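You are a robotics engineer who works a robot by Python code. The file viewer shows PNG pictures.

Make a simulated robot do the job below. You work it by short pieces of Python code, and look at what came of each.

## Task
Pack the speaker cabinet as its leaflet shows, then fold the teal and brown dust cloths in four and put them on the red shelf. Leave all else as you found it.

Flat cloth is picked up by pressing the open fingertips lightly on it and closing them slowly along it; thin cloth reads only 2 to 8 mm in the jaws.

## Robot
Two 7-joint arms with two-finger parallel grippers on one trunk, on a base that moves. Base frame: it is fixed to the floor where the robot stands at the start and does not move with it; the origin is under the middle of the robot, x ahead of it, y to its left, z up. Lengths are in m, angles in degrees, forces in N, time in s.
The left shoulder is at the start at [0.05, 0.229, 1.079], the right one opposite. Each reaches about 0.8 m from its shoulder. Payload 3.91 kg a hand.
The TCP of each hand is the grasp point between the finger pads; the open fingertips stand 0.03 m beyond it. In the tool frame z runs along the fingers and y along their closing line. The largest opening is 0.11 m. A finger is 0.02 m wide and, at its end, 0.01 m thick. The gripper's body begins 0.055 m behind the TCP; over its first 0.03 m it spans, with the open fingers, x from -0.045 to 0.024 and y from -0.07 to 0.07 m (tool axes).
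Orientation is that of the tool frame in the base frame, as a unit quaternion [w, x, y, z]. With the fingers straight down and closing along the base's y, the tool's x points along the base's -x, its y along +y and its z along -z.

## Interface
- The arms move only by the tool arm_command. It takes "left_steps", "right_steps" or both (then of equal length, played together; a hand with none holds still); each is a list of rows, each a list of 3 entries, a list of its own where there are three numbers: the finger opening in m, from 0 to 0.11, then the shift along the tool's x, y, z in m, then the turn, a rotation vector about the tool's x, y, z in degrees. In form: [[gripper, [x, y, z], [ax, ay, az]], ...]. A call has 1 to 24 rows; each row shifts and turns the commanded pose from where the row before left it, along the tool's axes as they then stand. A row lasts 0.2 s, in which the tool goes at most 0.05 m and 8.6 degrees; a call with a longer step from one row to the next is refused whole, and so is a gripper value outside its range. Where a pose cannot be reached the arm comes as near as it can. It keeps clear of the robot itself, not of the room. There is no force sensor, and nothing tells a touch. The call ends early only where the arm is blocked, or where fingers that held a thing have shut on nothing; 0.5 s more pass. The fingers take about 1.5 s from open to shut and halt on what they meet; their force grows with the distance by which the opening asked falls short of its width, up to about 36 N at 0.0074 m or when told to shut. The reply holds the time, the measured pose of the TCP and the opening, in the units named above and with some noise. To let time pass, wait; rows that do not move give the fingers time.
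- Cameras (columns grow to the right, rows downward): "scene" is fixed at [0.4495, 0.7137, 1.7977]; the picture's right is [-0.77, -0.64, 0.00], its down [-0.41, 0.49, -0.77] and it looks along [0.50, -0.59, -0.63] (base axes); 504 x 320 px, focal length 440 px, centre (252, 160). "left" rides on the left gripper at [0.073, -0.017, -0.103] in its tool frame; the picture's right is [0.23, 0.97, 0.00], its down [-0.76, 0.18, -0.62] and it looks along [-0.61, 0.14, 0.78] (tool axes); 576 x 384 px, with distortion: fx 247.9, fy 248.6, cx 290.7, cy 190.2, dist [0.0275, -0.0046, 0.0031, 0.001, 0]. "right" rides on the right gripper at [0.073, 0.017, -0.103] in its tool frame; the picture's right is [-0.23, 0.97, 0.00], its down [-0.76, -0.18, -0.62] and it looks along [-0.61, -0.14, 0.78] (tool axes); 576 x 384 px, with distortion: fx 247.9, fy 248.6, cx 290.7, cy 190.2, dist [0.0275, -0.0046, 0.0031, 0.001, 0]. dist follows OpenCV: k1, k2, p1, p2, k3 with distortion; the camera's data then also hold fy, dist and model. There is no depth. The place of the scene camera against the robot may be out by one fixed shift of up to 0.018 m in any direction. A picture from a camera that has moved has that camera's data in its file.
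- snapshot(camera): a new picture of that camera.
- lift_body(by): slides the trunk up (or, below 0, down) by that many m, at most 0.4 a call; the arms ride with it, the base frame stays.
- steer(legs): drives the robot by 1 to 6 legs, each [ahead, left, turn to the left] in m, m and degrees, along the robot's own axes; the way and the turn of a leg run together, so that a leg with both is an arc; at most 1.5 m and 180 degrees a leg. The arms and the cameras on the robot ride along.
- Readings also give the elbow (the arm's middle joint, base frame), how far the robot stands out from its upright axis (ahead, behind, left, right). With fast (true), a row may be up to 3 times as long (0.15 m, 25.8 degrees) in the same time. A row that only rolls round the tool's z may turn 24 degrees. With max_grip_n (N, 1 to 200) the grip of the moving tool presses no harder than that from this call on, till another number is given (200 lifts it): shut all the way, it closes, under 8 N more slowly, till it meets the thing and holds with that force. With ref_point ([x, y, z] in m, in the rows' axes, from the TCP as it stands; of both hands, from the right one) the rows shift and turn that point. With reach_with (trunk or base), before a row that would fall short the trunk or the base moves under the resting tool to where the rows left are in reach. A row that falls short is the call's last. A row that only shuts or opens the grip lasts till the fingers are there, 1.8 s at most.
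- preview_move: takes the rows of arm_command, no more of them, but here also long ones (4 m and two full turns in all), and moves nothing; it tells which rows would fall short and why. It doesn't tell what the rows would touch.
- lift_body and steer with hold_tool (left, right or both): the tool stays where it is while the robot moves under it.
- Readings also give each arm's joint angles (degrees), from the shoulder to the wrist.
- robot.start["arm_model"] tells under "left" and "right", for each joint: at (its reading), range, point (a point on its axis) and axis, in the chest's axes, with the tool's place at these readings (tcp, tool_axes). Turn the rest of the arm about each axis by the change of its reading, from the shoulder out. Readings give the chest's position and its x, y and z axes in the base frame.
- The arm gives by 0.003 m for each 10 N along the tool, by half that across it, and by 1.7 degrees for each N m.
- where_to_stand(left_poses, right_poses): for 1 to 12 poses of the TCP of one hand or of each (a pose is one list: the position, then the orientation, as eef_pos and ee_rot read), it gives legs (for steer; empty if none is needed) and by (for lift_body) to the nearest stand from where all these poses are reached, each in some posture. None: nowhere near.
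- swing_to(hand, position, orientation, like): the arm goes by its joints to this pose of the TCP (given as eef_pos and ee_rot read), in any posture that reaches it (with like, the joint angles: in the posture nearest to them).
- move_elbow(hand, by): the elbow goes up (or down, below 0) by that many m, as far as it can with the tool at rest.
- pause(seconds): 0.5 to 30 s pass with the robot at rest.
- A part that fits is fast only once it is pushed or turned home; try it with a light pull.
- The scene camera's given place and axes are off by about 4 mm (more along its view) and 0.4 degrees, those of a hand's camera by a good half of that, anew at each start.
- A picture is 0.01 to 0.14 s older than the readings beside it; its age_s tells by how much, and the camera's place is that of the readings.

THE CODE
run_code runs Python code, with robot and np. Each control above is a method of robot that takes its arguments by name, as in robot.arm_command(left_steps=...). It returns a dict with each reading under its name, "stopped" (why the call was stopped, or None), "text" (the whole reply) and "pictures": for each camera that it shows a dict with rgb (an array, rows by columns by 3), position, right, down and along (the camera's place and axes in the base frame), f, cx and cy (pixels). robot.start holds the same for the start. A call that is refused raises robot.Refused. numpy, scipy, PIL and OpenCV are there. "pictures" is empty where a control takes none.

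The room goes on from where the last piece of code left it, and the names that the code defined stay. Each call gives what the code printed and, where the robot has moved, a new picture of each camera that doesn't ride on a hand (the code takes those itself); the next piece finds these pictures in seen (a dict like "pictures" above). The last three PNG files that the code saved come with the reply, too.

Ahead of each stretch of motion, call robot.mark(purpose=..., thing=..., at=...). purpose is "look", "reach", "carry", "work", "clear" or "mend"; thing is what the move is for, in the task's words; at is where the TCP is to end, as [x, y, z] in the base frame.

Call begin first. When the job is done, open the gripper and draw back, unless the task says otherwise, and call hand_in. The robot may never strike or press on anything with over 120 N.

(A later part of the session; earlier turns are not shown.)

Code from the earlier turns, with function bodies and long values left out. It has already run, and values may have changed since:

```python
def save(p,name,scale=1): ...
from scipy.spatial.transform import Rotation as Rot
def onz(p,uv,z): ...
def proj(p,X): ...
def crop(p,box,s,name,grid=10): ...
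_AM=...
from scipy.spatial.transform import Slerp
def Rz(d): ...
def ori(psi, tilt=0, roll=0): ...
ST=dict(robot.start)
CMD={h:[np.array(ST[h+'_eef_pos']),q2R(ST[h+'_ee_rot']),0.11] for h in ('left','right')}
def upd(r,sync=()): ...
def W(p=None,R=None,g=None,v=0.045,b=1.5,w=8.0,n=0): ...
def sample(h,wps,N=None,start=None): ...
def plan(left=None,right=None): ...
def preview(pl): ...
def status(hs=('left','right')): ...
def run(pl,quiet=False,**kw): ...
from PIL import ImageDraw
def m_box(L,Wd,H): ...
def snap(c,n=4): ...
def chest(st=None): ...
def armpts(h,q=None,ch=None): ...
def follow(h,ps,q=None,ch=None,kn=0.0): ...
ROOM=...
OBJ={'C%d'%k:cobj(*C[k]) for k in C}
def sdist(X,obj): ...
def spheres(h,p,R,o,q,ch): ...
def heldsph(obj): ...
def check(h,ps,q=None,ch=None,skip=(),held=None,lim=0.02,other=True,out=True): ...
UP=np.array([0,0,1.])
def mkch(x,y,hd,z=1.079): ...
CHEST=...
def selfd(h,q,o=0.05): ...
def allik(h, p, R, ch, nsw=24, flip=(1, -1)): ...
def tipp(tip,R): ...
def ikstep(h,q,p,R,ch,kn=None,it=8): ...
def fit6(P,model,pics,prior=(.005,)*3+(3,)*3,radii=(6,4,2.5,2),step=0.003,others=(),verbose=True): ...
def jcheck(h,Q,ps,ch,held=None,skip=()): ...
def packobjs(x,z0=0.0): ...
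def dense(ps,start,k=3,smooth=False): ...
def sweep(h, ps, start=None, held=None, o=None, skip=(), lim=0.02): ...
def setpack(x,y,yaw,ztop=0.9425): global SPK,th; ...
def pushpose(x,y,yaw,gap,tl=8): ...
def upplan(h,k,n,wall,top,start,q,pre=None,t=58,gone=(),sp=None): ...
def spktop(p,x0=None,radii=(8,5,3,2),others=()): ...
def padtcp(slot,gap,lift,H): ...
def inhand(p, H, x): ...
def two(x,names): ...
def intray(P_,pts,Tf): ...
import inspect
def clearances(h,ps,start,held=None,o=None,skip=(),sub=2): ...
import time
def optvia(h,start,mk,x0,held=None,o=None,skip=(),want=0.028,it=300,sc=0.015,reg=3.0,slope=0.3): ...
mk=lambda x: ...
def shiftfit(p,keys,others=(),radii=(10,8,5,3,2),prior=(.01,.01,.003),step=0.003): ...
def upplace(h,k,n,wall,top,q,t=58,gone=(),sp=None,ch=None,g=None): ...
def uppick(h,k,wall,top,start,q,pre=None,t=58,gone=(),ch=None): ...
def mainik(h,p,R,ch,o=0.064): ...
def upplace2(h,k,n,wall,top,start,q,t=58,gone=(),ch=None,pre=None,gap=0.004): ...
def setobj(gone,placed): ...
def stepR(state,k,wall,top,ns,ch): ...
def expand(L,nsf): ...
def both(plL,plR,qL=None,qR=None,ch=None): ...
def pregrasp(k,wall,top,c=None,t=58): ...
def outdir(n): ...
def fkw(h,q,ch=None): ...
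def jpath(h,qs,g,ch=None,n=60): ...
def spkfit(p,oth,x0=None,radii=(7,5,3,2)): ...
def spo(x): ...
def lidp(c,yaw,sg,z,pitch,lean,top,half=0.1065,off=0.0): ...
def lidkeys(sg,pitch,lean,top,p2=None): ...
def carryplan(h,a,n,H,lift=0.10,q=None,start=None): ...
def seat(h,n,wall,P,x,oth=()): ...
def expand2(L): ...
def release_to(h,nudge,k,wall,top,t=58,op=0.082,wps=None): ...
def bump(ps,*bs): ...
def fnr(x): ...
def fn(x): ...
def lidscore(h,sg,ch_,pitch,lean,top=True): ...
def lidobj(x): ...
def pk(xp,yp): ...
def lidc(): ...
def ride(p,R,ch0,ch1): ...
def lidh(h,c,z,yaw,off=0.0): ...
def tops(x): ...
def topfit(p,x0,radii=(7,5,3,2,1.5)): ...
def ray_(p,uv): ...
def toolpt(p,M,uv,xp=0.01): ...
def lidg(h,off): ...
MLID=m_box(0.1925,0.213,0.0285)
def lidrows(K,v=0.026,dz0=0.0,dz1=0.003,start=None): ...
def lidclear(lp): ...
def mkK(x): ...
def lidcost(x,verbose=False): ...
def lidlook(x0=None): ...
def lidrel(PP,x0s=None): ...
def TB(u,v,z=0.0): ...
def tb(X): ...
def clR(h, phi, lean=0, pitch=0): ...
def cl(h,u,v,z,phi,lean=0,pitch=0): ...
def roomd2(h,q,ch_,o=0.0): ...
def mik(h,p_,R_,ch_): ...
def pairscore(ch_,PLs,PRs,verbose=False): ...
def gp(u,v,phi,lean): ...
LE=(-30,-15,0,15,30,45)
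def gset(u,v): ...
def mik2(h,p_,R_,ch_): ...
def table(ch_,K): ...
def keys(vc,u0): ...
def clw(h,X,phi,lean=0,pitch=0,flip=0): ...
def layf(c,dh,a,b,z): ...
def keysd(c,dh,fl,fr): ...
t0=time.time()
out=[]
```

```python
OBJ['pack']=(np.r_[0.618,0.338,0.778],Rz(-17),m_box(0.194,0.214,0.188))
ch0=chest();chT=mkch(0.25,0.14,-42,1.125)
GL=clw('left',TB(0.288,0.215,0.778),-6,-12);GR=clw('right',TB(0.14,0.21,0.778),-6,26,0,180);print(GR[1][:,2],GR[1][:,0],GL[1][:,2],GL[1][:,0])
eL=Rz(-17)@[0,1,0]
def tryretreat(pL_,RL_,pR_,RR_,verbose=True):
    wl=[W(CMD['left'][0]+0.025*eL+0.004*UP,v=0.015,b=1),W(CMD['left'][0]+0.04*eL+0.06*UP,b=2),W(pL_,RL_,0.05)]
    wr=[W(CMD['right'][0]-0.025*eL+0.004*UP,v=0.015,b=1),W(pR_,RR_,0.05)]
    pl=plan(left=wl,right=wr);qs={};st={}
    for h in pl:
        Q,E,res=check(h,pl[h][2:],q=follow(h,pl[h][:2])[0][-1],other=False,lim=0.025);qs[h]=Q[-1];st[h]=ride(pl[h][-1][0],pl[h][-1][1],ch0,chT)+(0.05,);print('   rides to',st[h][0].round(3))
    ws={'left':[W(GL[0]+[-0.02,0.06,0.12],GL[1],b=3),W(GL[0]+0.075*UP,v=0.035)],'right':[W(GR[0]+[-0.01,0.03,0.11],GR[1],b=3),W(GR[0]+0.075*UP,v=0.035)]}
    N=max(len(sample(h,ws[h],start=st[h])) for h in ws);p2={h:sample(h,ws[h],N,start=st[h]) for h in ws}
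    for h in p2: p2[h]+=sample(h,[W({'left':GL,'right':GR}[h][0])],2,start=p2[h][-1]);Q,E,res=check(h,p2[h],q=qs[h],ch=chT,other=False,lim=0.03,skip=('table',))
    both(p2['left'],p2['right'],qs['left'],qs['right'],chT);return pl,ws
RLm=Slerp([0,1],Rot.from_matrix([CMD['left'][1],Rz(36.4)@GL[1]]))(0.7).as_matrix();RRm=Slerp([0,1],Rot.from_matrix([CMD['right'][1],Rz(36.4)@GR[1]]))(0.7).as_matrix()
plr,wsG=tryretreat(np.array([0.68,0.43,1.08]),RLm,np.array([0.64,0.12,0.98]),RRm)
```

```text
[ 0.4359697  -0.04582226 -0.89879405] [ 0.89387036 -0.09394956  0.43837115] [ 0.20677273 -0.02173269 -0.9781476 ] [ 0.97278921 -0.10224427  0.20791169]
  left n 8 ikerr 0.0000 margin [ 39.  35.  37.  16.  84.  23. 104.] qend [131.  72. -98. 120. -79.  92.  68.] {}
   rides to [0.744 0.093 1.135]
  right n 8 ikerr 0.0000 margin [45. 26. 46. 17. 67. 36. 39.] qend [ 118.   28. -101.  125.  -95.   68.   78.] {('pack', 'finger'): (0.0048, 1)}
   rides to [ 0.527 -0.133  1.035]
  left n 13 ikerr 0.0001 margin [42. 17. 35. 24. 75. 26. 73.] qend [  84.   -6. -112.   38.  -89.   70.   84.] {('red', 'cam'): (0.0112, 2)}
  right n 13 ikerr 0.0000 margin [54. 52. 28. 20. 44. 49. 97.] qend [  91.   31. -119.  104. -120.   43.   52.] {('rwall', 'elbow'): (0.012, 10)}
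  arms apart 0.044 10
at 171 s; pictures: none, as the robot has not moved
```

```python
def chain1(chT,leanL,leanR,pL_,pR_,verbose=False):
    GL=clw('left',TB(0.288,0.215,0.778),-6,leanL);GR=clw('right',TB(0.14,0.21,0.778),-6,leanR,0,180);rot=ch0[1]@chT[1].T;G={'left':GL,'right':GR}
    Rm={h:Slerp([0,1],Rot.from_matrix([CMD[h][1],rot@G[h][1]]))(0.7).as_matrix() for h in G}
    wl=[W(CMD['left'][0]+0.025*eL+0.004*UP,v=0.015,b=1),W(CMD['left'][0]+0.04*eL+0.06*UP,b=2),W(pL_,Rm['left'],0.05)]
    wr=[W(CMD['right'][0]-0.025*eL+0.004*UP,v=0.015,b=1),W(pR_,Rm['right'],0.05)]
    pl=plan(left=wl,right=wr);out={};Qs={};P2={}
    for h in pl:
        q=follow(h,pl[h])[0][-1];st=ride(pl[h][-1][0],pl[h][-1][1],ch0,chT)+(0.05,)
        ws=[W(G[h][0]+([-0.05,0.1,0.12] if h=='left' else [-0.01,0.03,0.11]),G[h][1],b=3),W(G[h][0]+0.075*UP,v=0.035),W(G[h][0])]
        ps=sample(h,ws,14,start=st);Q,E=follow(h,ps,q,chT);lo,hi=_AM[h]['rng'].T;c=jcheck(h,Q,ps,chT,None,('table',));Qs[h]=Q;P2[h]=ps
        out[h]=(round(E.max(),3),round(np.minimum(Q-lo,hi-Q).min()),c,Q[-1].round().astype(int).tolist())
    d=9
    for i in(9,11,13):
        X,r,_=spheres('left',*P2['left'][i],Qs['left'][i],chT);Y,s,_=spheres('right',*P2['right'][i],Qs['right'][i],chT);d=min(d,(np.linalg.norm(X[:,None]-Y[None],axis=2)-r[:,None]-s).min())
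    return out,round(d,3),pl
for st_ in ((0.25,0.14,-42,1.125),(0.25,0.17,-45,1.125),(0.27,0.16,-42,1.125),(0.25,0.15,-42,1.17),(0.22,0.15,-45,1.125)):
    for lL,lR in ((-12,26),(-18,32)):
        o,d,_=chain1(mkch(*st_),lL,lR,np.array([0.66,0.40,1.06]),np.array([0.64,0.14,0.98]));print(st_,lL,lR,'apart',d,'\n    L',o['left'],'\n    R',o['right'])
```

```text
(0.25, 0.14, -42, 1.125) -12 26 apart 0.035 
    L (np.float64(0.0), 17, {'red': 0.043}, [84, -6, -112, 38, -90, 70, 84]) 
    R (np.float64(0.0), 22, {'rwall': 0.013}, [91, 31, -120, 104, -120, 43, 53])
(0.25, 0.14, -42, 1.125) -18 32 apart 0.037 
    L (np.float64(0.0), 15, {}, [84, -5, -113, 44, -97, 69, 91]) 
    R (np.float64(0.0), 18, {'rwall': 0.009}, [91, 33, -122, 107, -132, 39, 62])
(0.25, 0.17, -45, 1.125) -12 26 apart 0.036 
    L (np.float64(0.0), 13, {'red': 0.045}, [81, -10, -111, 25, -88, 71, 78]) 
    R (np.float64(0.0), 22, {'rwall': 0.044}, [90, 29, -118, 97, -113, 41, 42])
(0.25, 0.17, -45, 1.125) -18 32 apart 0.037 
    L (np.float64(0.0), 15, {}, [82, -8, -112, 34, -96, 70, 87]) 
    R (np.float64(0.0), 19, {'rwall': 0.04}, [90, 31, -120, 101, -125, 36, 51])
(0.27, 0.16, -42, 1.125) -12 26 apart 0.035 
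    L (np.float64(0.0), 11, {'red': 0.029}, [82, -12, -111, 30, -90, 71, 82]) 
    R (np.float64(0.0), 21, {'rwall': 0.025}, [91, 36, -120, 105, -120, 42, 49])
(0.27, 0.16, -42, 1.125) -18 32 apart 0.037 
    L (np.float64(0.0), 12, {'red': 0.041}, [82, -11, -112, 37, -97, 71, 90]) 
    R (np.float64(0.0), 18, {'rwall': 0.021}, [91, 38, -122, 108, -132, 38, 58])
(0.25, 0.15, -42, 1.17) -12 26 apart 0.037 
    L (np.float64(0.0), 7, {'red': 0.045}, [75, -16, -111, 16, -91, 67, 73]) 
    R (np.float64(0.0), 21, {'rwall': 0.023}, [86, 29, -122, 98, -124, 38, 53])
(0.25, 0.15, -42, 1.17) -18 32 apart 0.037 
    L (np.float64(0.0), 11, {}, [76, -12, -112, 28, -99, 66, 85]) 
    R (np.float64(0.0), 18, {'rwall': 0.019}, [85, 31, -124, 101, -137, 35, 64])
(0.22, 0.15, -45, 1.125) -12 26 apart 0.038 
    L (np.float64(0.0), 18, {}, [82, -4, -111, 31, -89, 70, 78]) 
    R (np.float64(0.0), 23, {'rwall': 0.036}, [90, 23, -117, 93, -112, 42, 44])
(0.22, 0.15, -45, 1.125) -18 32 apart 0.037 
    L (np.float64(0.0), 15, {}, [83, -3, -112, 39, -96, 69, 86]) 
    R (np.float64(0.0), 20, {'rwall': 0.031}, [90, 25, -120, 97, -123, 37, 54])
at 171 s; pictures: none, as the robot has not moved
```

```python
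chT=mkch(0.23,0.16,-46,1.11)
o,d,plr=chain1(chT,-15,26,np.array([0.63,0.41,1.06]),np.array([0.63,0.14,0.98]));print(o,d)
def sweepbase(ch0,ch1,qs,os=0.05):
    res={}
    for f in np.linspace(0,1,12):
        h0=np.degrees(np.arctan2(ch0[1][1,0],ch0[1][0,0]));h1=np.degrees(np.arctan2(ch1[1][1,0],ch1[1][0,0]));c=(np.r_[ch0[0][:2]+(ch1[0][:2]-ch0[0][:2])*f,ch1[0][2]],Rz(h0+(h1-h0)*f))
        for h,q in qs.items():
            p_,R_,_=armpts(h,q,c);X,r,N=spheres(h,p_,R_,os,q,c)
            for k,ob in {**ROOM,**OBJ}.items():
                dd=sdist(X,ob)-r
                if dd.min()<min(0.07,res.get((h,k),(9,))[0]): res[h,k]=(round(float(dd.min()),3),N[dd.argmin()],round(f,2))
        dd=sdist((heldsph(OBJ['pack'])-c[0])@c[1],CHEST).min();res['chest']=min(res.get('chest',9),round(float(dd),3))
    print(res)
sweepbase(ch0,chT,{h:follow(h,plr[h])[0][-1] for h in plr})
for h in plr:
    plr[h]=[(a,b,0.0 if i<4 else 0.05) for i,(a,b,c) in enumerate(plr[h])]
    c=clearances(h,plr[h],CMD[h],o=0.03,sub=1);print(h,{k:v.round(3).tolist() for k,v in c.items() if v.min()<0.05})
print(preview(plr))
```

```text
{'left': (np.float64(0.0), 12, {}, [84, -3, -110, 37, -93, 71, 84]), 'right': (np.float64(0.0), 21, {'rwall': 0.043}, [91, 25, -116, 94, -110, 43, 41])} 0.033
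{('right', 'pack'): (0.052, 'finger', np.float64(0.0)), 'chest': 0.072, ('right', 'rwall'): (0.07, 'elbow', np.float64(1.0))}
left {'pack': [-0.001, 0.011, 0.028, 0.041, 0.046, 0.049, 0.047, 0.05, 0.055, 0.058]}
right {'pack': [-0.009, -0.002, 0.006, 0.012, 0.018, 0.023, 0.029, 0.035, 0.041, 0.045]}
every row is in reach
at 171 s; pictures: scene
```

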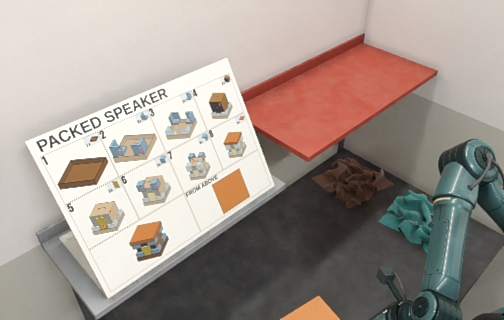

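```python
first={h:[(CMD[h][0]+sg*d_*eL+z_*UP,CMD[h][1],0.0) for d_,z_ in((0.007,0.002),(0.024,0.006))] for h,sg in(('left',1),('right',-1))}
wl=[W(CMD['left'][0]+0.042*eL+0.06*UP,b=2),W(plr['left'][-1][0],plr['left'][-1][1],0.05)];wr=[W(np.array([0.625,0.11,0.99]),plr['right'][-1][1],0.05)]
N=max(len(sample('left',wl,start=first['left'][-1])),len(sample('right',wr,start=first['right'][-1])))
pl={'left':first['left']+sample('left',wl,N,start=first['left'][-1]),'right':first['right']+sample('right',wr,N,start=first['right'][-1])}
for h in pl:
    pl[h]=[(a,b,0.0 if i<5 else 0.05) for i,(a,b,c) in enumerate(pl[h])]
    c=clearances(h,pl[h],CMD[h],o=0.0,sub=1);print(h,{k:v.round(3).tolist() for k,v in c.items() if v.min()<0.05})
sweepbase(ch0,chT,{h:follow(h,pl[h])[0][-1] for h in pl});t=preview(pl);print(t)
if 'every row is in reach' in t:
    robot.mark(purpose='clear',thing='orange lid',at=pl['right'][-1][0].tolist())
    run(pl);pR=snap('right');pL=snap('left');save(pR,'r.png',2);save(pL,'l.png',2)
```

```text
left {'pack': [0.004, 0.019, 0.031, 0.042, 0.046, 0.046, 0.047, 0.049, 0.054, 0.058, 0.062]}
right {'pack': [0.003, 0.017, 0.027, 0.035, 0.043, 0.05, 0.058, 0.066, 0.074, 0.081, 0.086]}
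{'chest': 0.072, ('right', 'rwall'): (0.054, 'elbow', np.float64(1.0))}
every row is in reach
  left p [0.6312 0.4107 1.0597] err mm [ 1.2  0.7 -0.3] deg [ 0.2 -0.1  0.1] open 0.05 q [133.1, 74.2, -97.3, 133.8, -79.4, 93.0, 81.8] elb [0.433, 0.6822, 1.1379]
  right p [0.6244 0.1103 0.9893] err mm [-0.6  0.3 -0.7] deg [ 0.1 -0.2  0.1] open 0.05 q [119.2, 31.2, -99.5, 128.2, -93.6, 67.8, 75.0] elb [0.5098, -0.2251, 1.2009]
  t 173.2 base [0.2553, 0.1765, -5.6] chest [0.2554, 0.1752, 1.0694] out [0.41, 0.3, 0.58, 0.43]
at 173 s; pictures: scene, r.png, l.png
```

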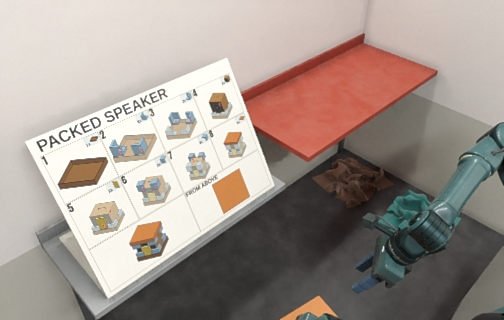

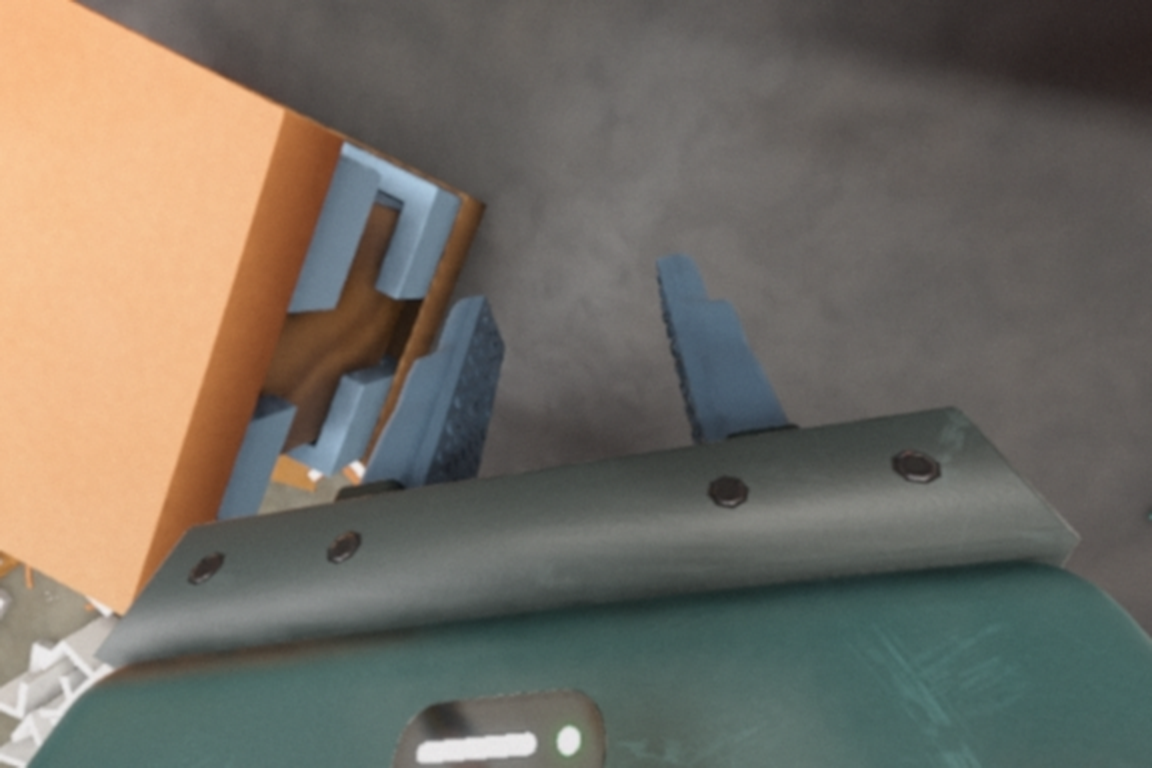

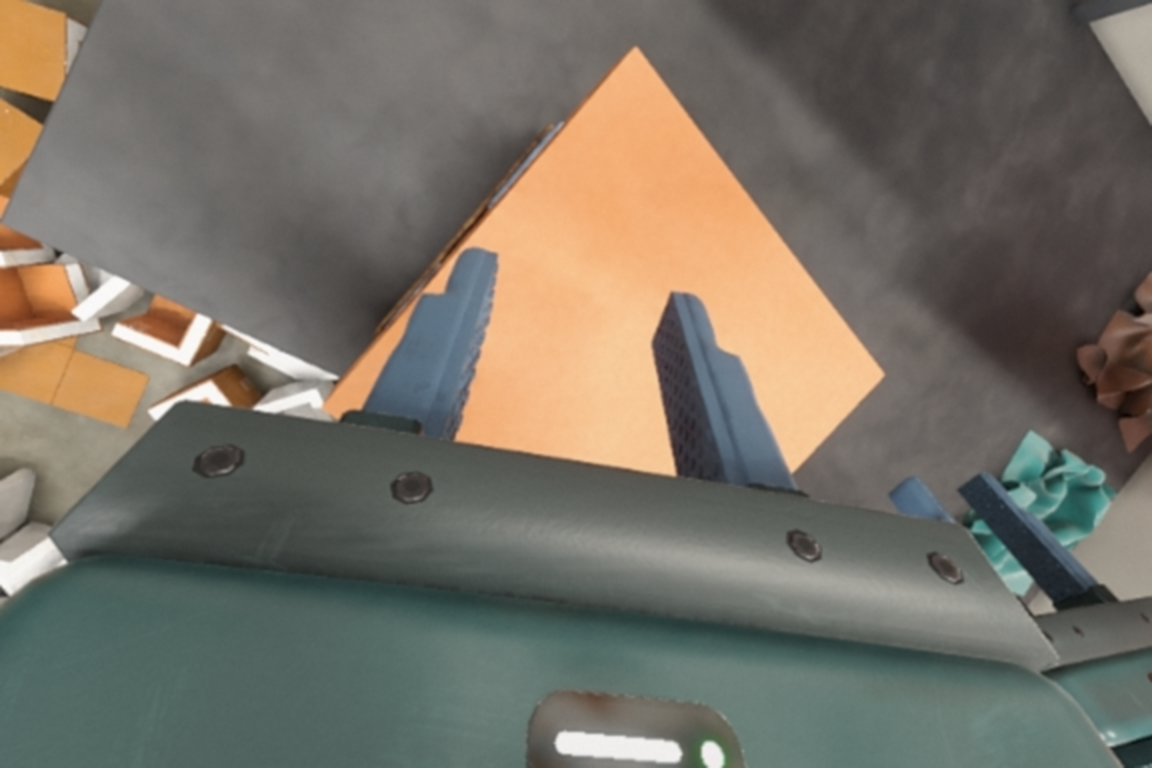

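```python
for h,p_,z in(('left',pL,0.9325),('right',pR,0.939)):
    P=fit6((np.array([0.618,0.338,z]),Rz(-17)),MLID,[p_],radii=(8,6,4,2.5,2),verbose=False);print(h,P[0].round(4),Rot.from_matrix(P[1]).as_euler('ZYX',degrees=True).round(1))
sweepbase(chest(),chT,{h:np.array(ST[h+'_joint angles']) for h in pl})
robot.mark(purpose='reach',thing='teal dust cloth',at=GR[0].tolist())
r=robot.lift_body(by=0.04);print(r['stopped']);upd(r,('left','right'))
r=robot.steer(legs=[[-0.016,-0.026,-40.2]]);print(r['stopped']);upd(r,('left','right'));CMD['left'][2]=0.05;CMD['right'][2]=0.05;status()
pR=snap('right');pL=snap('left');save(pR,'r.png',2);save(pL,'l.png',2)
```

```text
left [0.6196 0.3364 0.9303] [-17.5   1.1  -1.2]
right [0.618  0.3408 0.9401] [-16.6   1.3   0.3]
{'chest': 0.071, ('right', 'rwall'): (0.054, 'elbow', np.float64(1.0))}
None
None
  left p [0.6698 0.1005 1.0996] err mm [0. 0. 0.] deg [0. 0. 0.] open 0.05 q [132.8, 74.3, -97.1, 133.8, -79.4, 92.9, 81.6] elb [0.69, 0.4361, 1.1781]
  right p [ 0.4737 -0.1271  1.0292] err mm [0. 0. 0.] deg [0. 0. 0.] open 0.05 q [119.2, 31.2, -99.6, 128.3, -93.7, 67.8, 75.2] elb [0.1719, -0.312, 1.2411]
  t 176.6 base [0.2311, 0.1594, -45.2] chest [0.2303, 0.1582, 1.11] out [0.41, 0.3, 0.58, 0.43]
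at 177 s; pictures: scene, r.png, l.png
```

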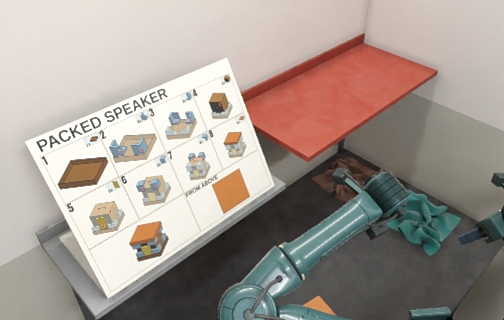

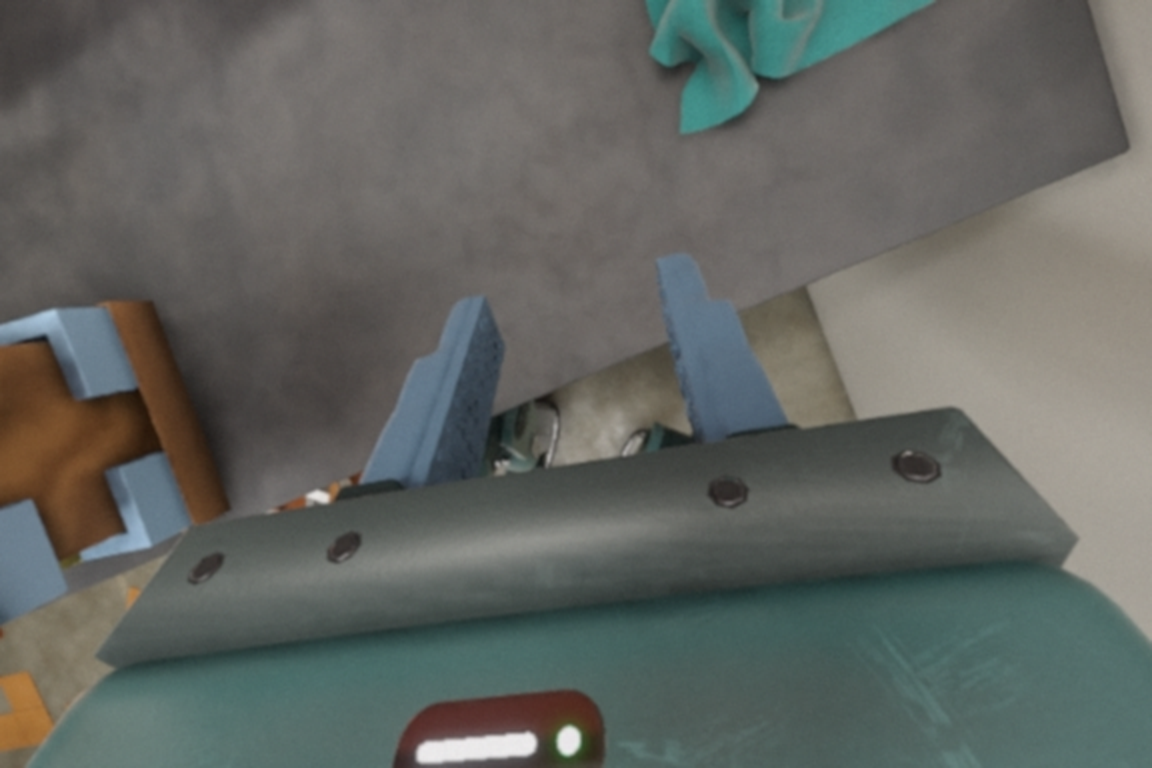

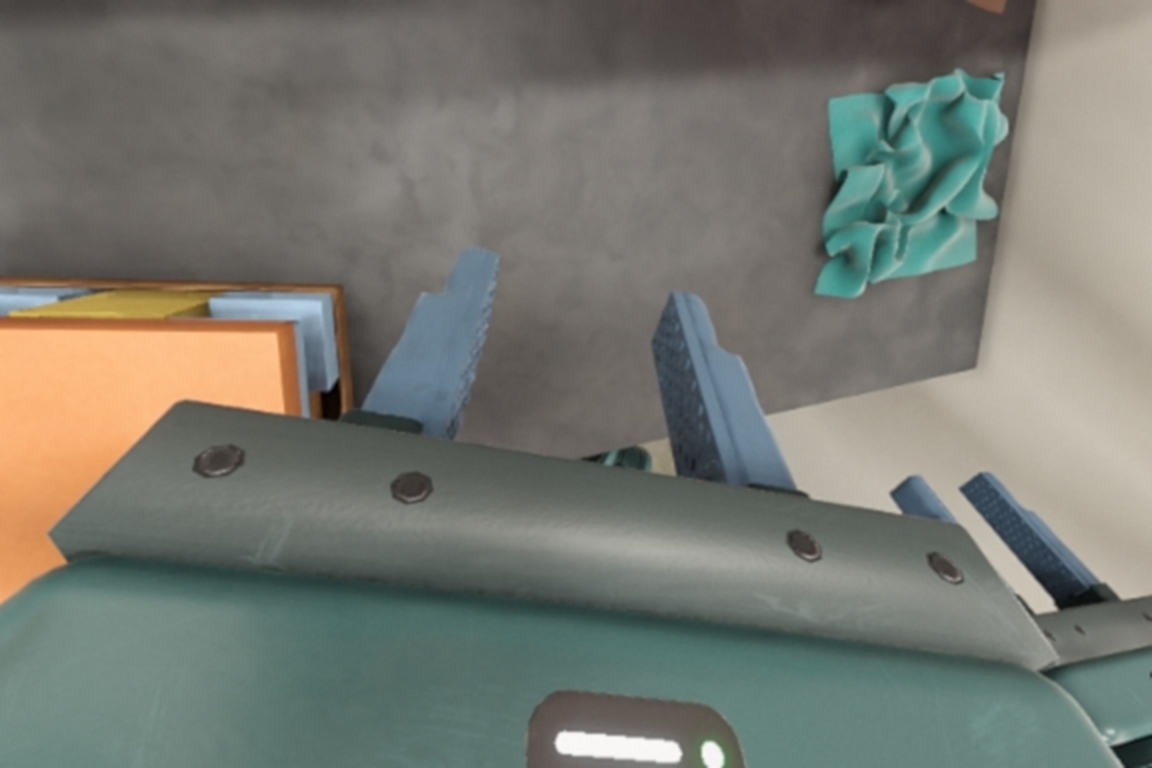

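```python
crop(pL,(395,25,515,160),8,'l.png',grid=10);crop(pR,(310,0,480,80),7,'r.png',grid=10)
ps_=snap('scene',8);crop(ps_,(370,180,470,260),10,'a.png',grid=10)
for uv in((415,49),(407.5,146.5),(501,37),(488,130)): print(tb(onz(pL,uv,0.776)).round(4))
print(tb(onz(pR,(340.5,66.5),0.783)).round(4))
```

```text
[0.3012 0.2256 0.776 ]
[0.1235 0.2314 0.776 ]
[0.3071 0.0328 0.776 ]
[0.128  0.0287 0.776 ]
[0.1267 0.2374 0.783 ]
at 177 s; pictures: l.png, r.png, a.png
```

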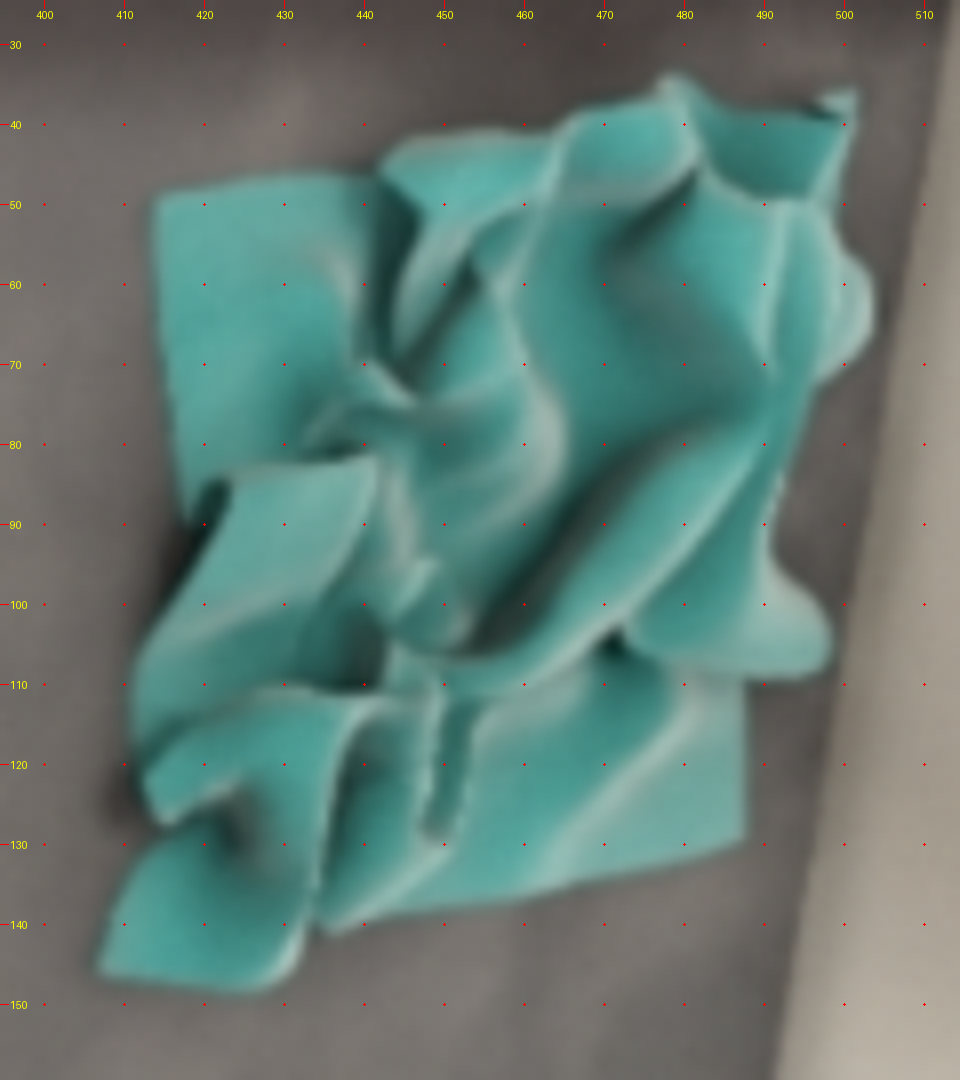

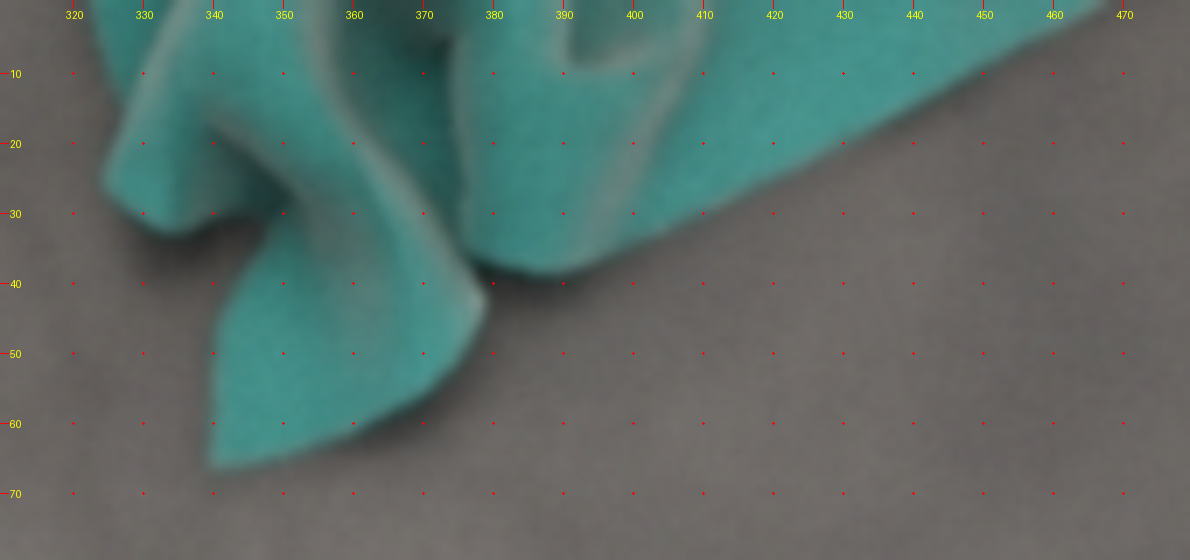

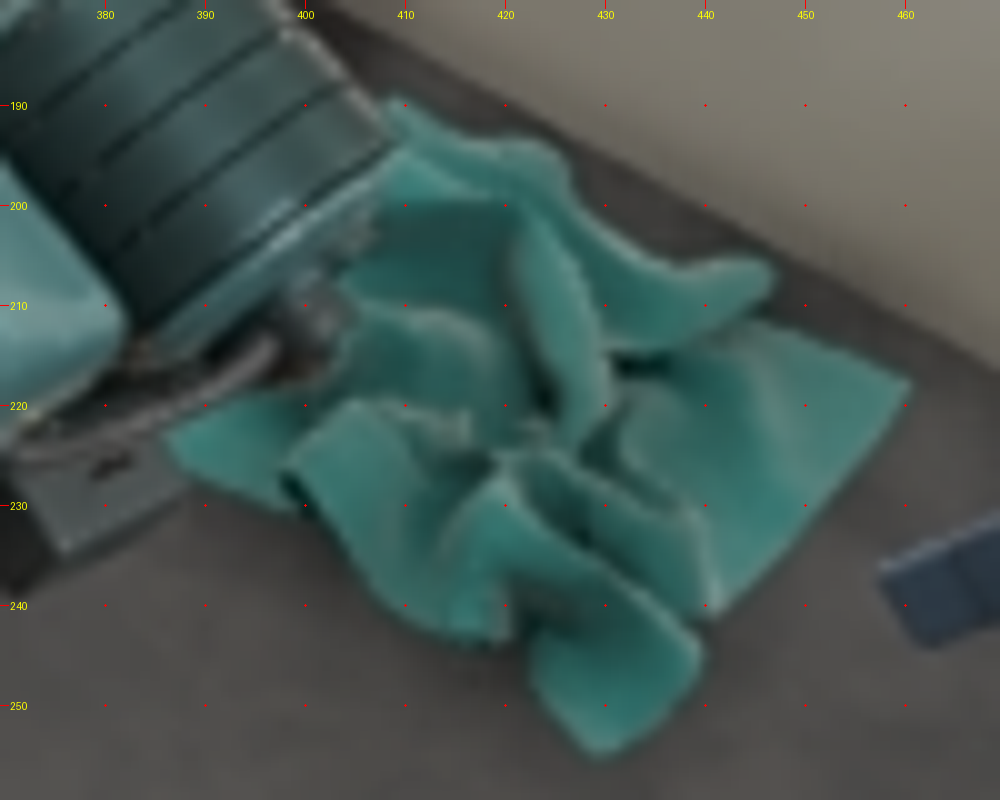

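```python
GL=clw('left',TB(0.285,0.2006,0.774),-6,-15);GR=clw('right',TB(0.143,0.212,0.781),-6,26,0,180)
wl=[W(GL[0]+[-0.035,0.09,0.13],GL[1],0.036,b=3),W(GL[0]+0.06*UP,v=0.035)];wr=[W(GR[0]+[-0.015,0.02,0.11],GR[1],0.036,b=3),W(GR[0]+0.06*UP,v=0.035)]
pl=plan(left=wl,right=wr);t=preview(pl);print(t)
for h in pl: check(h,pl[h],lim=0.035,other=False,skip=('table',))
both(pl['left'],pl['right'])
print(preview({h:pl[h]+[(G[0],G[1],0.036)] for h,G in(('left',GL),('right',GR))}))
```

```text
every row is in reach
  left n 11 ikerr 0.0001 margin [41. 17. 37. 13. 73. 26. 68.] qend [  89.   -6. -110.   34.  -89.   76.   81.] {}
  right n 11 ikerr 0.0000 margin [ 53.  51.  35.  18.  61.  49. 101.] qend [  97.   28. -112.   99. -103.   49.   39.] {('rwall', 'elbow'): (0.0375, 6)}
  arms apart 0.022 10
every row is in reach
at 177 s; pictures: scene
```

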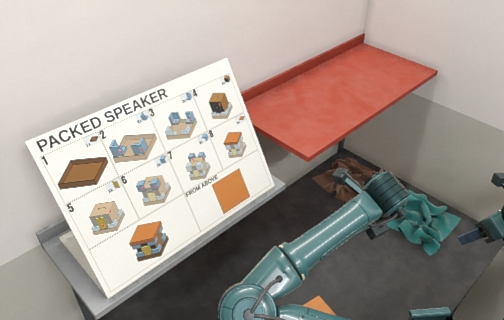

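```python
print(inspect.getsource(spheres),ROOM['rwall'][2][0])
def wallprof(ps,q=None,ch=None,drift=0.5):
    ch=ch or chest();q=np.array(ST['right_joint angles'] if q is None else q,float);out=[]
    for p_,R_,g_ in ps:
        q=q+np.array([-0.6,0,1,0,0,0,0])*drift;q,e=ikstep('right',q,p_,R_,ch);X,r,N=spheres('right',p_,R_,g_,q,ch);out.append(round(float((sdist(X,ROOM['rwall'])-r).min()),3))
    return out
for via in ([-0.015,0.02,0.11],[0.01,0.04,0.13],[0.01,0.07,0.13]):
    wr=[W(GR[0]+via,GR[1],0.036,b=3),W(GR[0]+0.06*UP,v=0.035)];pl=plan(left=wl,right=wr);print(wallprof(pl['right']+[(GR[0],GR[1],0.036)]));both(pl['left'],pl['right'])
```

```text
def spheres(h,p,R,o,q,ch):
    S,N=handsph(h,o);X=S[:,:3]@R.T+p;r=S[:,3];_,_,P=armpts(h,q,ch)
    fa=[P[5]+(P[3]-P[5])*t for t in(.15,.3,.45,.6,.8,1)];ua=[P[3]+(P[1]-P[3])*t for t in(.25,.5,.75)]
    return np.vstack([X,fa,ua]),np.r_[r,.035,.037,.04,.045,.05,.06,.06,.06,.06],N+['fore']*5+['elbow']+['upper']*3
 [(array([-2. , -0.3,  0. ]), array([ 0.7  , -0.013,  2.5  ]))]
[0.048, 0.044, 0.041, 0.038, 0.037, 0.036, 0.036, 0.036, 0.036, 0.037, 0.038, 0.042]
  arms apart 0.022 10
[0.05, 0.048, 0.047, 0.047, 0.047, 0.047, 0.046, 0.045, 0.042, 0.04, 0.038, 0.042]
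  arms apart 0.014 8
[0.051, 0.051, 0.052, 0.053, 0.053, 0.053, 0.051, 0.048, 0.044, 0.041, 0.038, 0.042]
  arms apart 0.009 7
at 177 s; pictures: none, as the robot has not moved
```

```python
wr=[W(GR[0]+[-0.01,0.03,0.115],GR[1],0.036,b=3),W(GR[0]+0.06*UP,v=0.035)];pl=plan(left=wl,right=wr);both(pl['left'],pl['right']);t=preview(pl);print(t)
def tipmarks(p,G,o,z=None):
    out=[]
    for sg in(1,-1):
        out.append(np.array([G[0]+G[1]@[x_,sg*y_,0.03] for x_,y_ in((-.01,o/2),(.01,o/2),(.01,o/2+.01),(-.01,o/2+.01),(-.01,o/2))]))
    return out
def drawp(p,polys,name,box=(0,0,576,280),s=2,grid=0):
    im=crop(p,box,s,name,grid);d=ImageDraw.Draw(im)
    for X in polys:
        uv=(proj(p,np.array(X))-np.array(box[:2])+0.5)*s;d.line([tuple(a) for a in uv],fill=(255,0,0),width=1)
    im.save(name)
if 'every row is in reach' in t:
    run(pl);print('elbow-wall',tb(ST['right_elbow'])[1]+0.013)
    pR=snap('right');pL=snap('left');drawp(pL,tipmarks(pL,GL,0.036),'l.png',(100,0,500,260),3,20);drawp(pR,tipmarks(pR,GR,0.036),'r.png',(100,0,500,260),3,20)
```

```text
arms apart 0.02 9
every row is in reach
  left p [ 0.7066 -0.2669  0.8635] err mm [ 0.  -0.7  0.5] deg [ 0.2 -0.1  0. ] open 0.036 q [88.8, -6.6, -108.3, 32.9, -90.3, 76.6, 80.7] elb [0.6049, 0.0288, 1.0981]
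  right p [ 0.5608 -0.2401  0.867 ] err mm [-0.4 -0.6 -1. ] deg [0.1 0.1 0.1] open 0.036 q [96.6, 27.9, -111.6, 98.7, -103.5, 49.2, 38.5] elb [0.2109, -0.3291, 1.135]
  t 179.4 base [0.231, 0.1594, -45.2] chest [0.2302, 0.1579, 1.1104] out [0.68, 0.3, 0.3, 0.42]
elbow-wall 0.0992303274739032
at 179 s; pictures: scene, l.png, r.png
```

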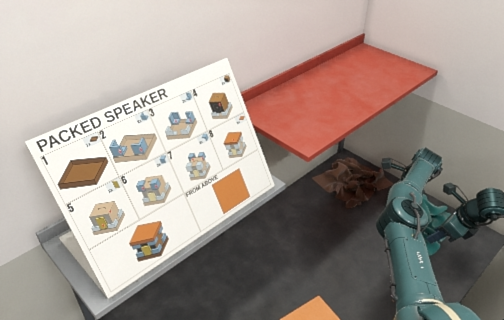

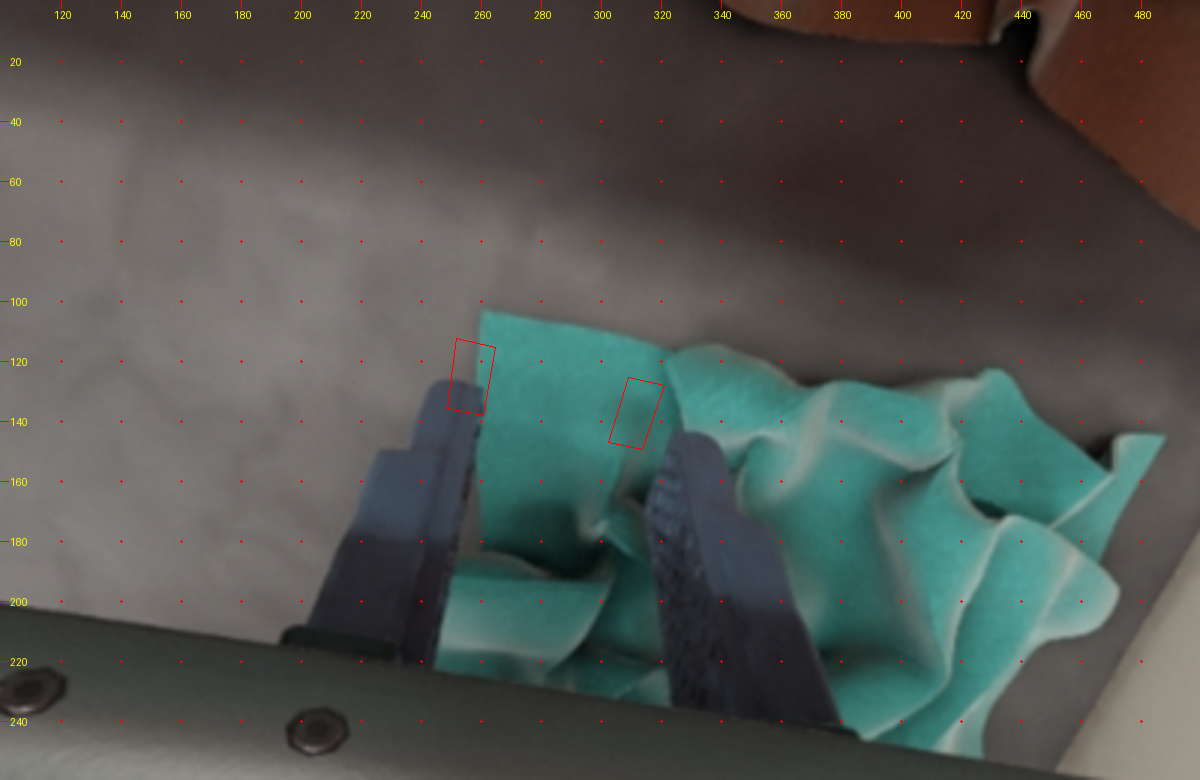

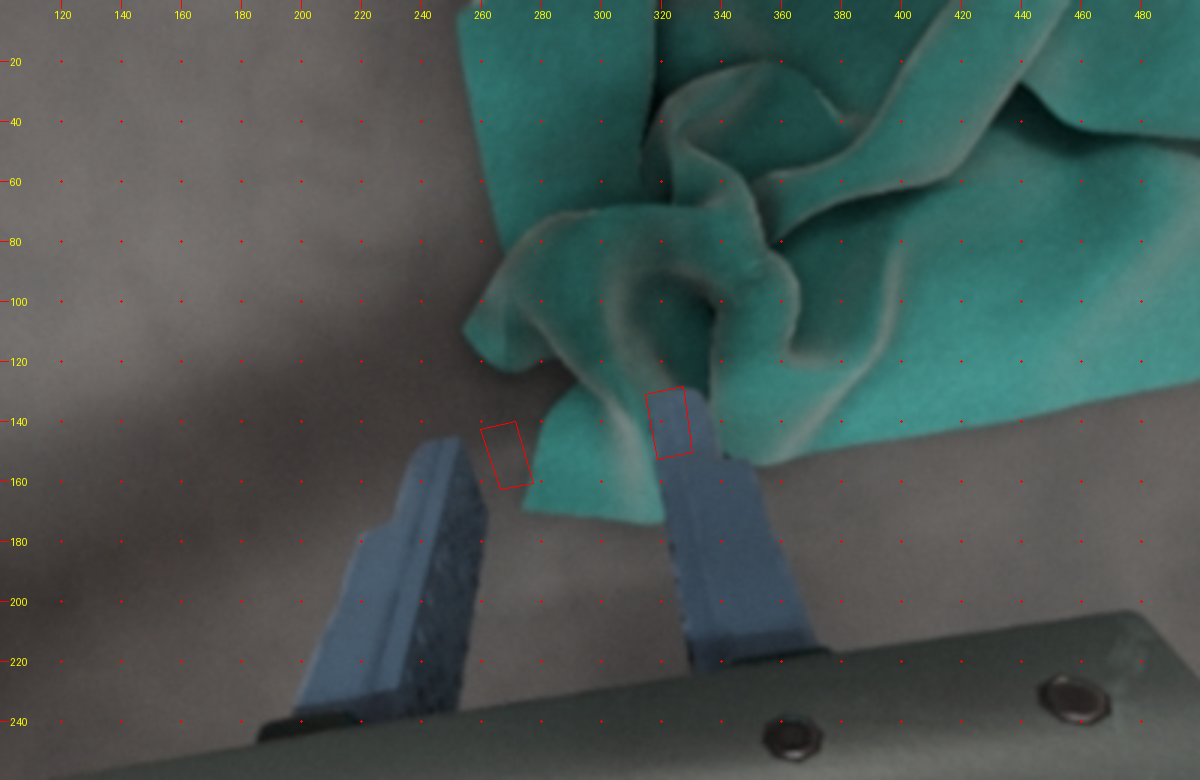

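```python
cL=tb(onz(pL,(260.5,103),0.775));cR=tb(onz(pR,(274,169.5),0.783));print(cL.round(4),cR.round(4),tb(onz(pL,(260,178),0.775)).round(4),tb(onz(pL,(320,116),0.775)).round(4),tb(onz(pR,(281,139),0.783)).round(4),tb(onz(ps_,(429,255),0.78)).round(4))
GL=clw('left',TB(cL[0]-0.012,cL[1]-0.0265,0.7735+0.0026),-6,-15);GR=clw('right',TB(cR[0]+0.018,cR[1]-0.028,0.781+0.0044),-6,26,0,180)
drawp(pL,tipmarks(pL,GL,0.036),'l.png',(200,60,400,220),4);drawp(pR,tipmarks(pR,GR,0.036),'r.png',(200,60,400,220),4)
pl={h:sample(h,[W(G[0]+0.03*UP,G[1],v=0.03,b=1),W(G[0]+0.006*UP,v=0.02,b=0.5),W(G[0],v=0.006)],4) for h,G in(('left',GL),('right',GR))};print(preview(pl));both(pl['left'],pl['right'])
```

```text
[0.3027 0.2233 0.775 ] [0.1277 0.2333 0.783 ] [0.2417 0.2129 0.775 ] [0.3034 0.1755 0.775 ] [0.1513 0.2222 0.783 ] [0.1306 0.2321 0.78  ]
every row is in reach
  arms apart 0.024 0
at 179 s; pictures: scene, l.png, r.png
```

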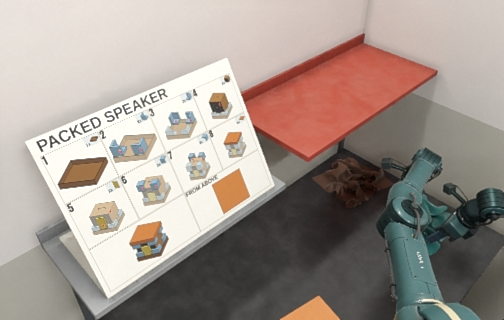

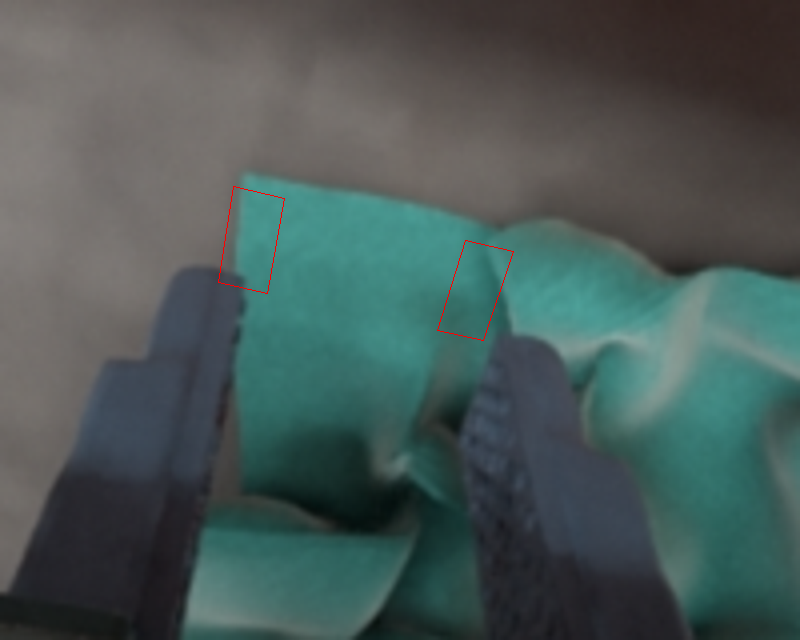

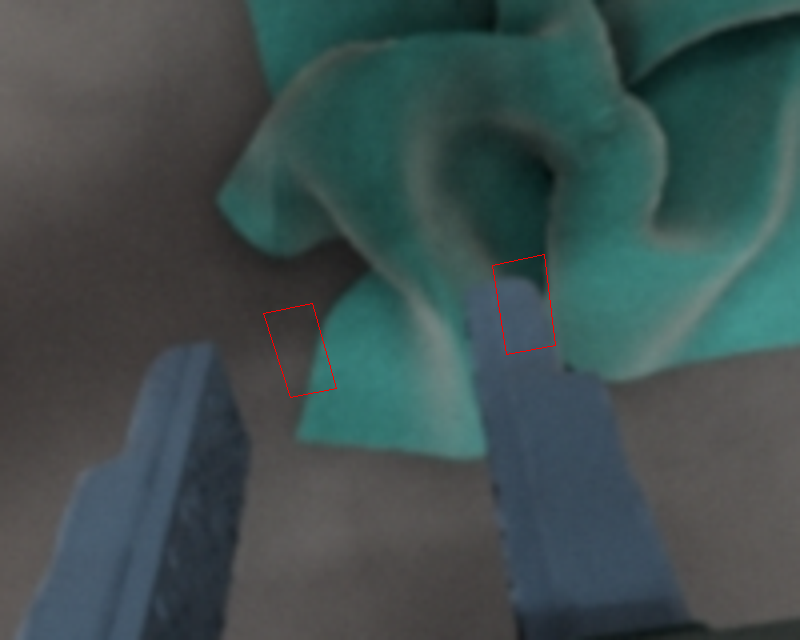

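```python
robot.mark(purpose='reach',thing='teal dust cloth',at=GR[0].tolist())
run(pl);print('elbow-wall',tb(ST['right_elbow'])[1]+0.013)
pR=snap('right');pL=snap('left');crop(pL,(130,20,450,260),3,'l.png',0);crop(pR,(130,20,450,260),3,'r.png',0)
```

```text
left p [ 0.7113 -0.2711  0.8078] err mm [-0.5 -0.5  2.7] deg [-0.  -0.1  0.1] open 0.0357 q [80.4, -14.6, -109.0, 14.5, -91.0, 71.9, 72.3] elb [0.564, 0.0099, 1.0539]
  right p [ 0.5624 -0.2464  0.8134] err mm [-0.8 -0.   1. ] deg [-0. -0. -0.] open 0.036 q [91.4, 26.0, -115.0, 94.3, -108.4, 43.9, 39.5] elb [0.2211, -0.327, 1.108]
  t 180.5 base [0.231, 0.1594, -45.2] chest [0.2295, 0.1583, 1.1094] out [0.69, 0.3, 0.3, 0.42]
elbow-wall 0.10238501377950662
at 180 s; pictures: scene, l.png, r.png
```

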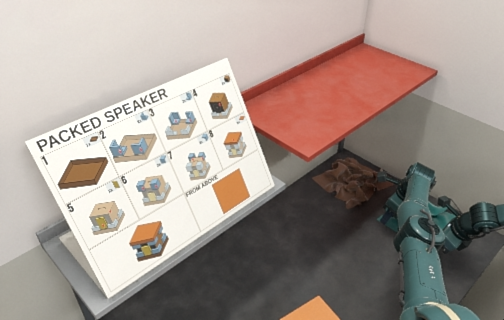

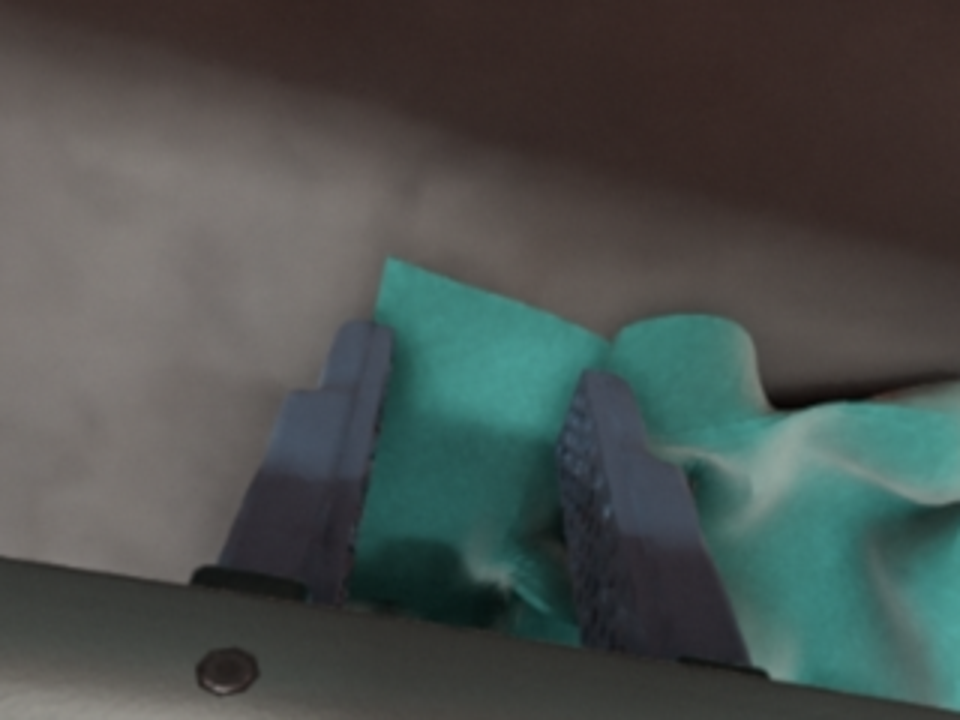

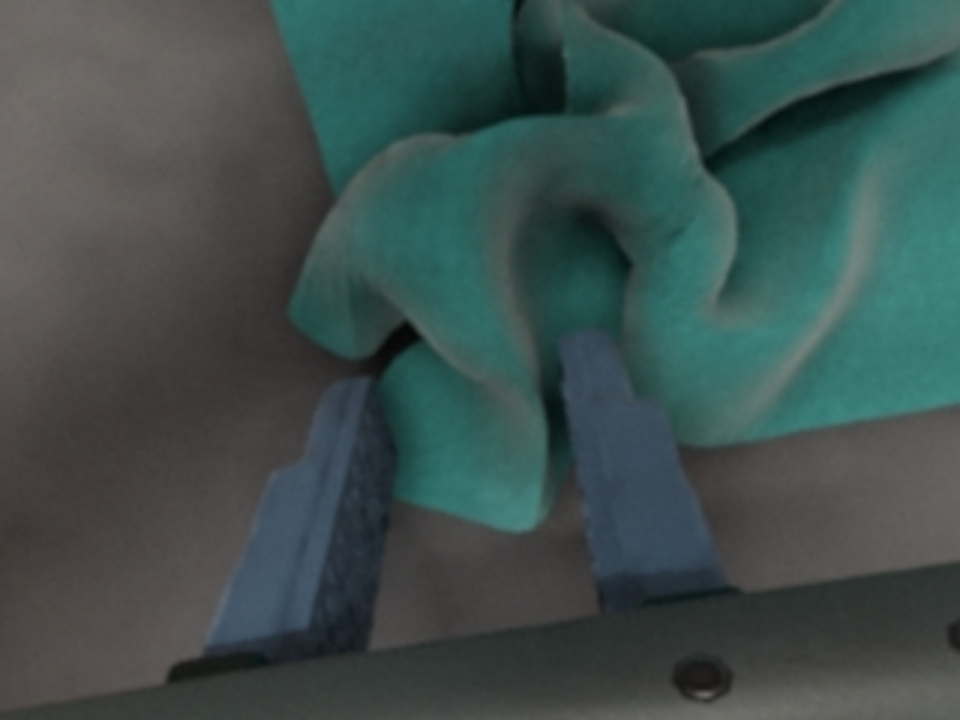

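```python
pl={h:[(CMD[h][0]+(0.0007*UP if h=='left' else 0),CMD[h][1],g_) for g_ in(0.030,0.024,0.018,0.012,0.0,0.0)] for h in('left','right')}
run(pl,max_grip_n=25)
pR=snap('right');pL=snap('left');crop(pL,(130,20,450,260),3,'l.png',0);crop(pR,(130,20,450,260),3,'r.png',0)
```

```text
left p [ 0.7115 -0.272   0.8082] err mm [-0.3 -1.4  2.4] deg [-0.  -0.2 -0.1] open 0.0021 q [80.3, -15.1, -108.9, 13.5, -91.0, 71.9, 71.6] elb [0.5621, 0.009, 1.0529]
  right p [ 0.5619 -0.2468  0.8134] err mm [-1.3 -0.4  1. ] deg [ 0.1 -0.  -0.1] open 0.0028 q [91.4, 26.2, -114.9, 94.4, -108.4, 43.9, 39.6] elb [0.22, -0.3269, 1.107]
  t 183.6 base [0.231, 0.1594, -45.2] chest [0.2297, 0.158, 1.1092] out [0.69, 0.3, 0.3, 0.42]
at 184 s; pictures: scene, l.png, r.png
```

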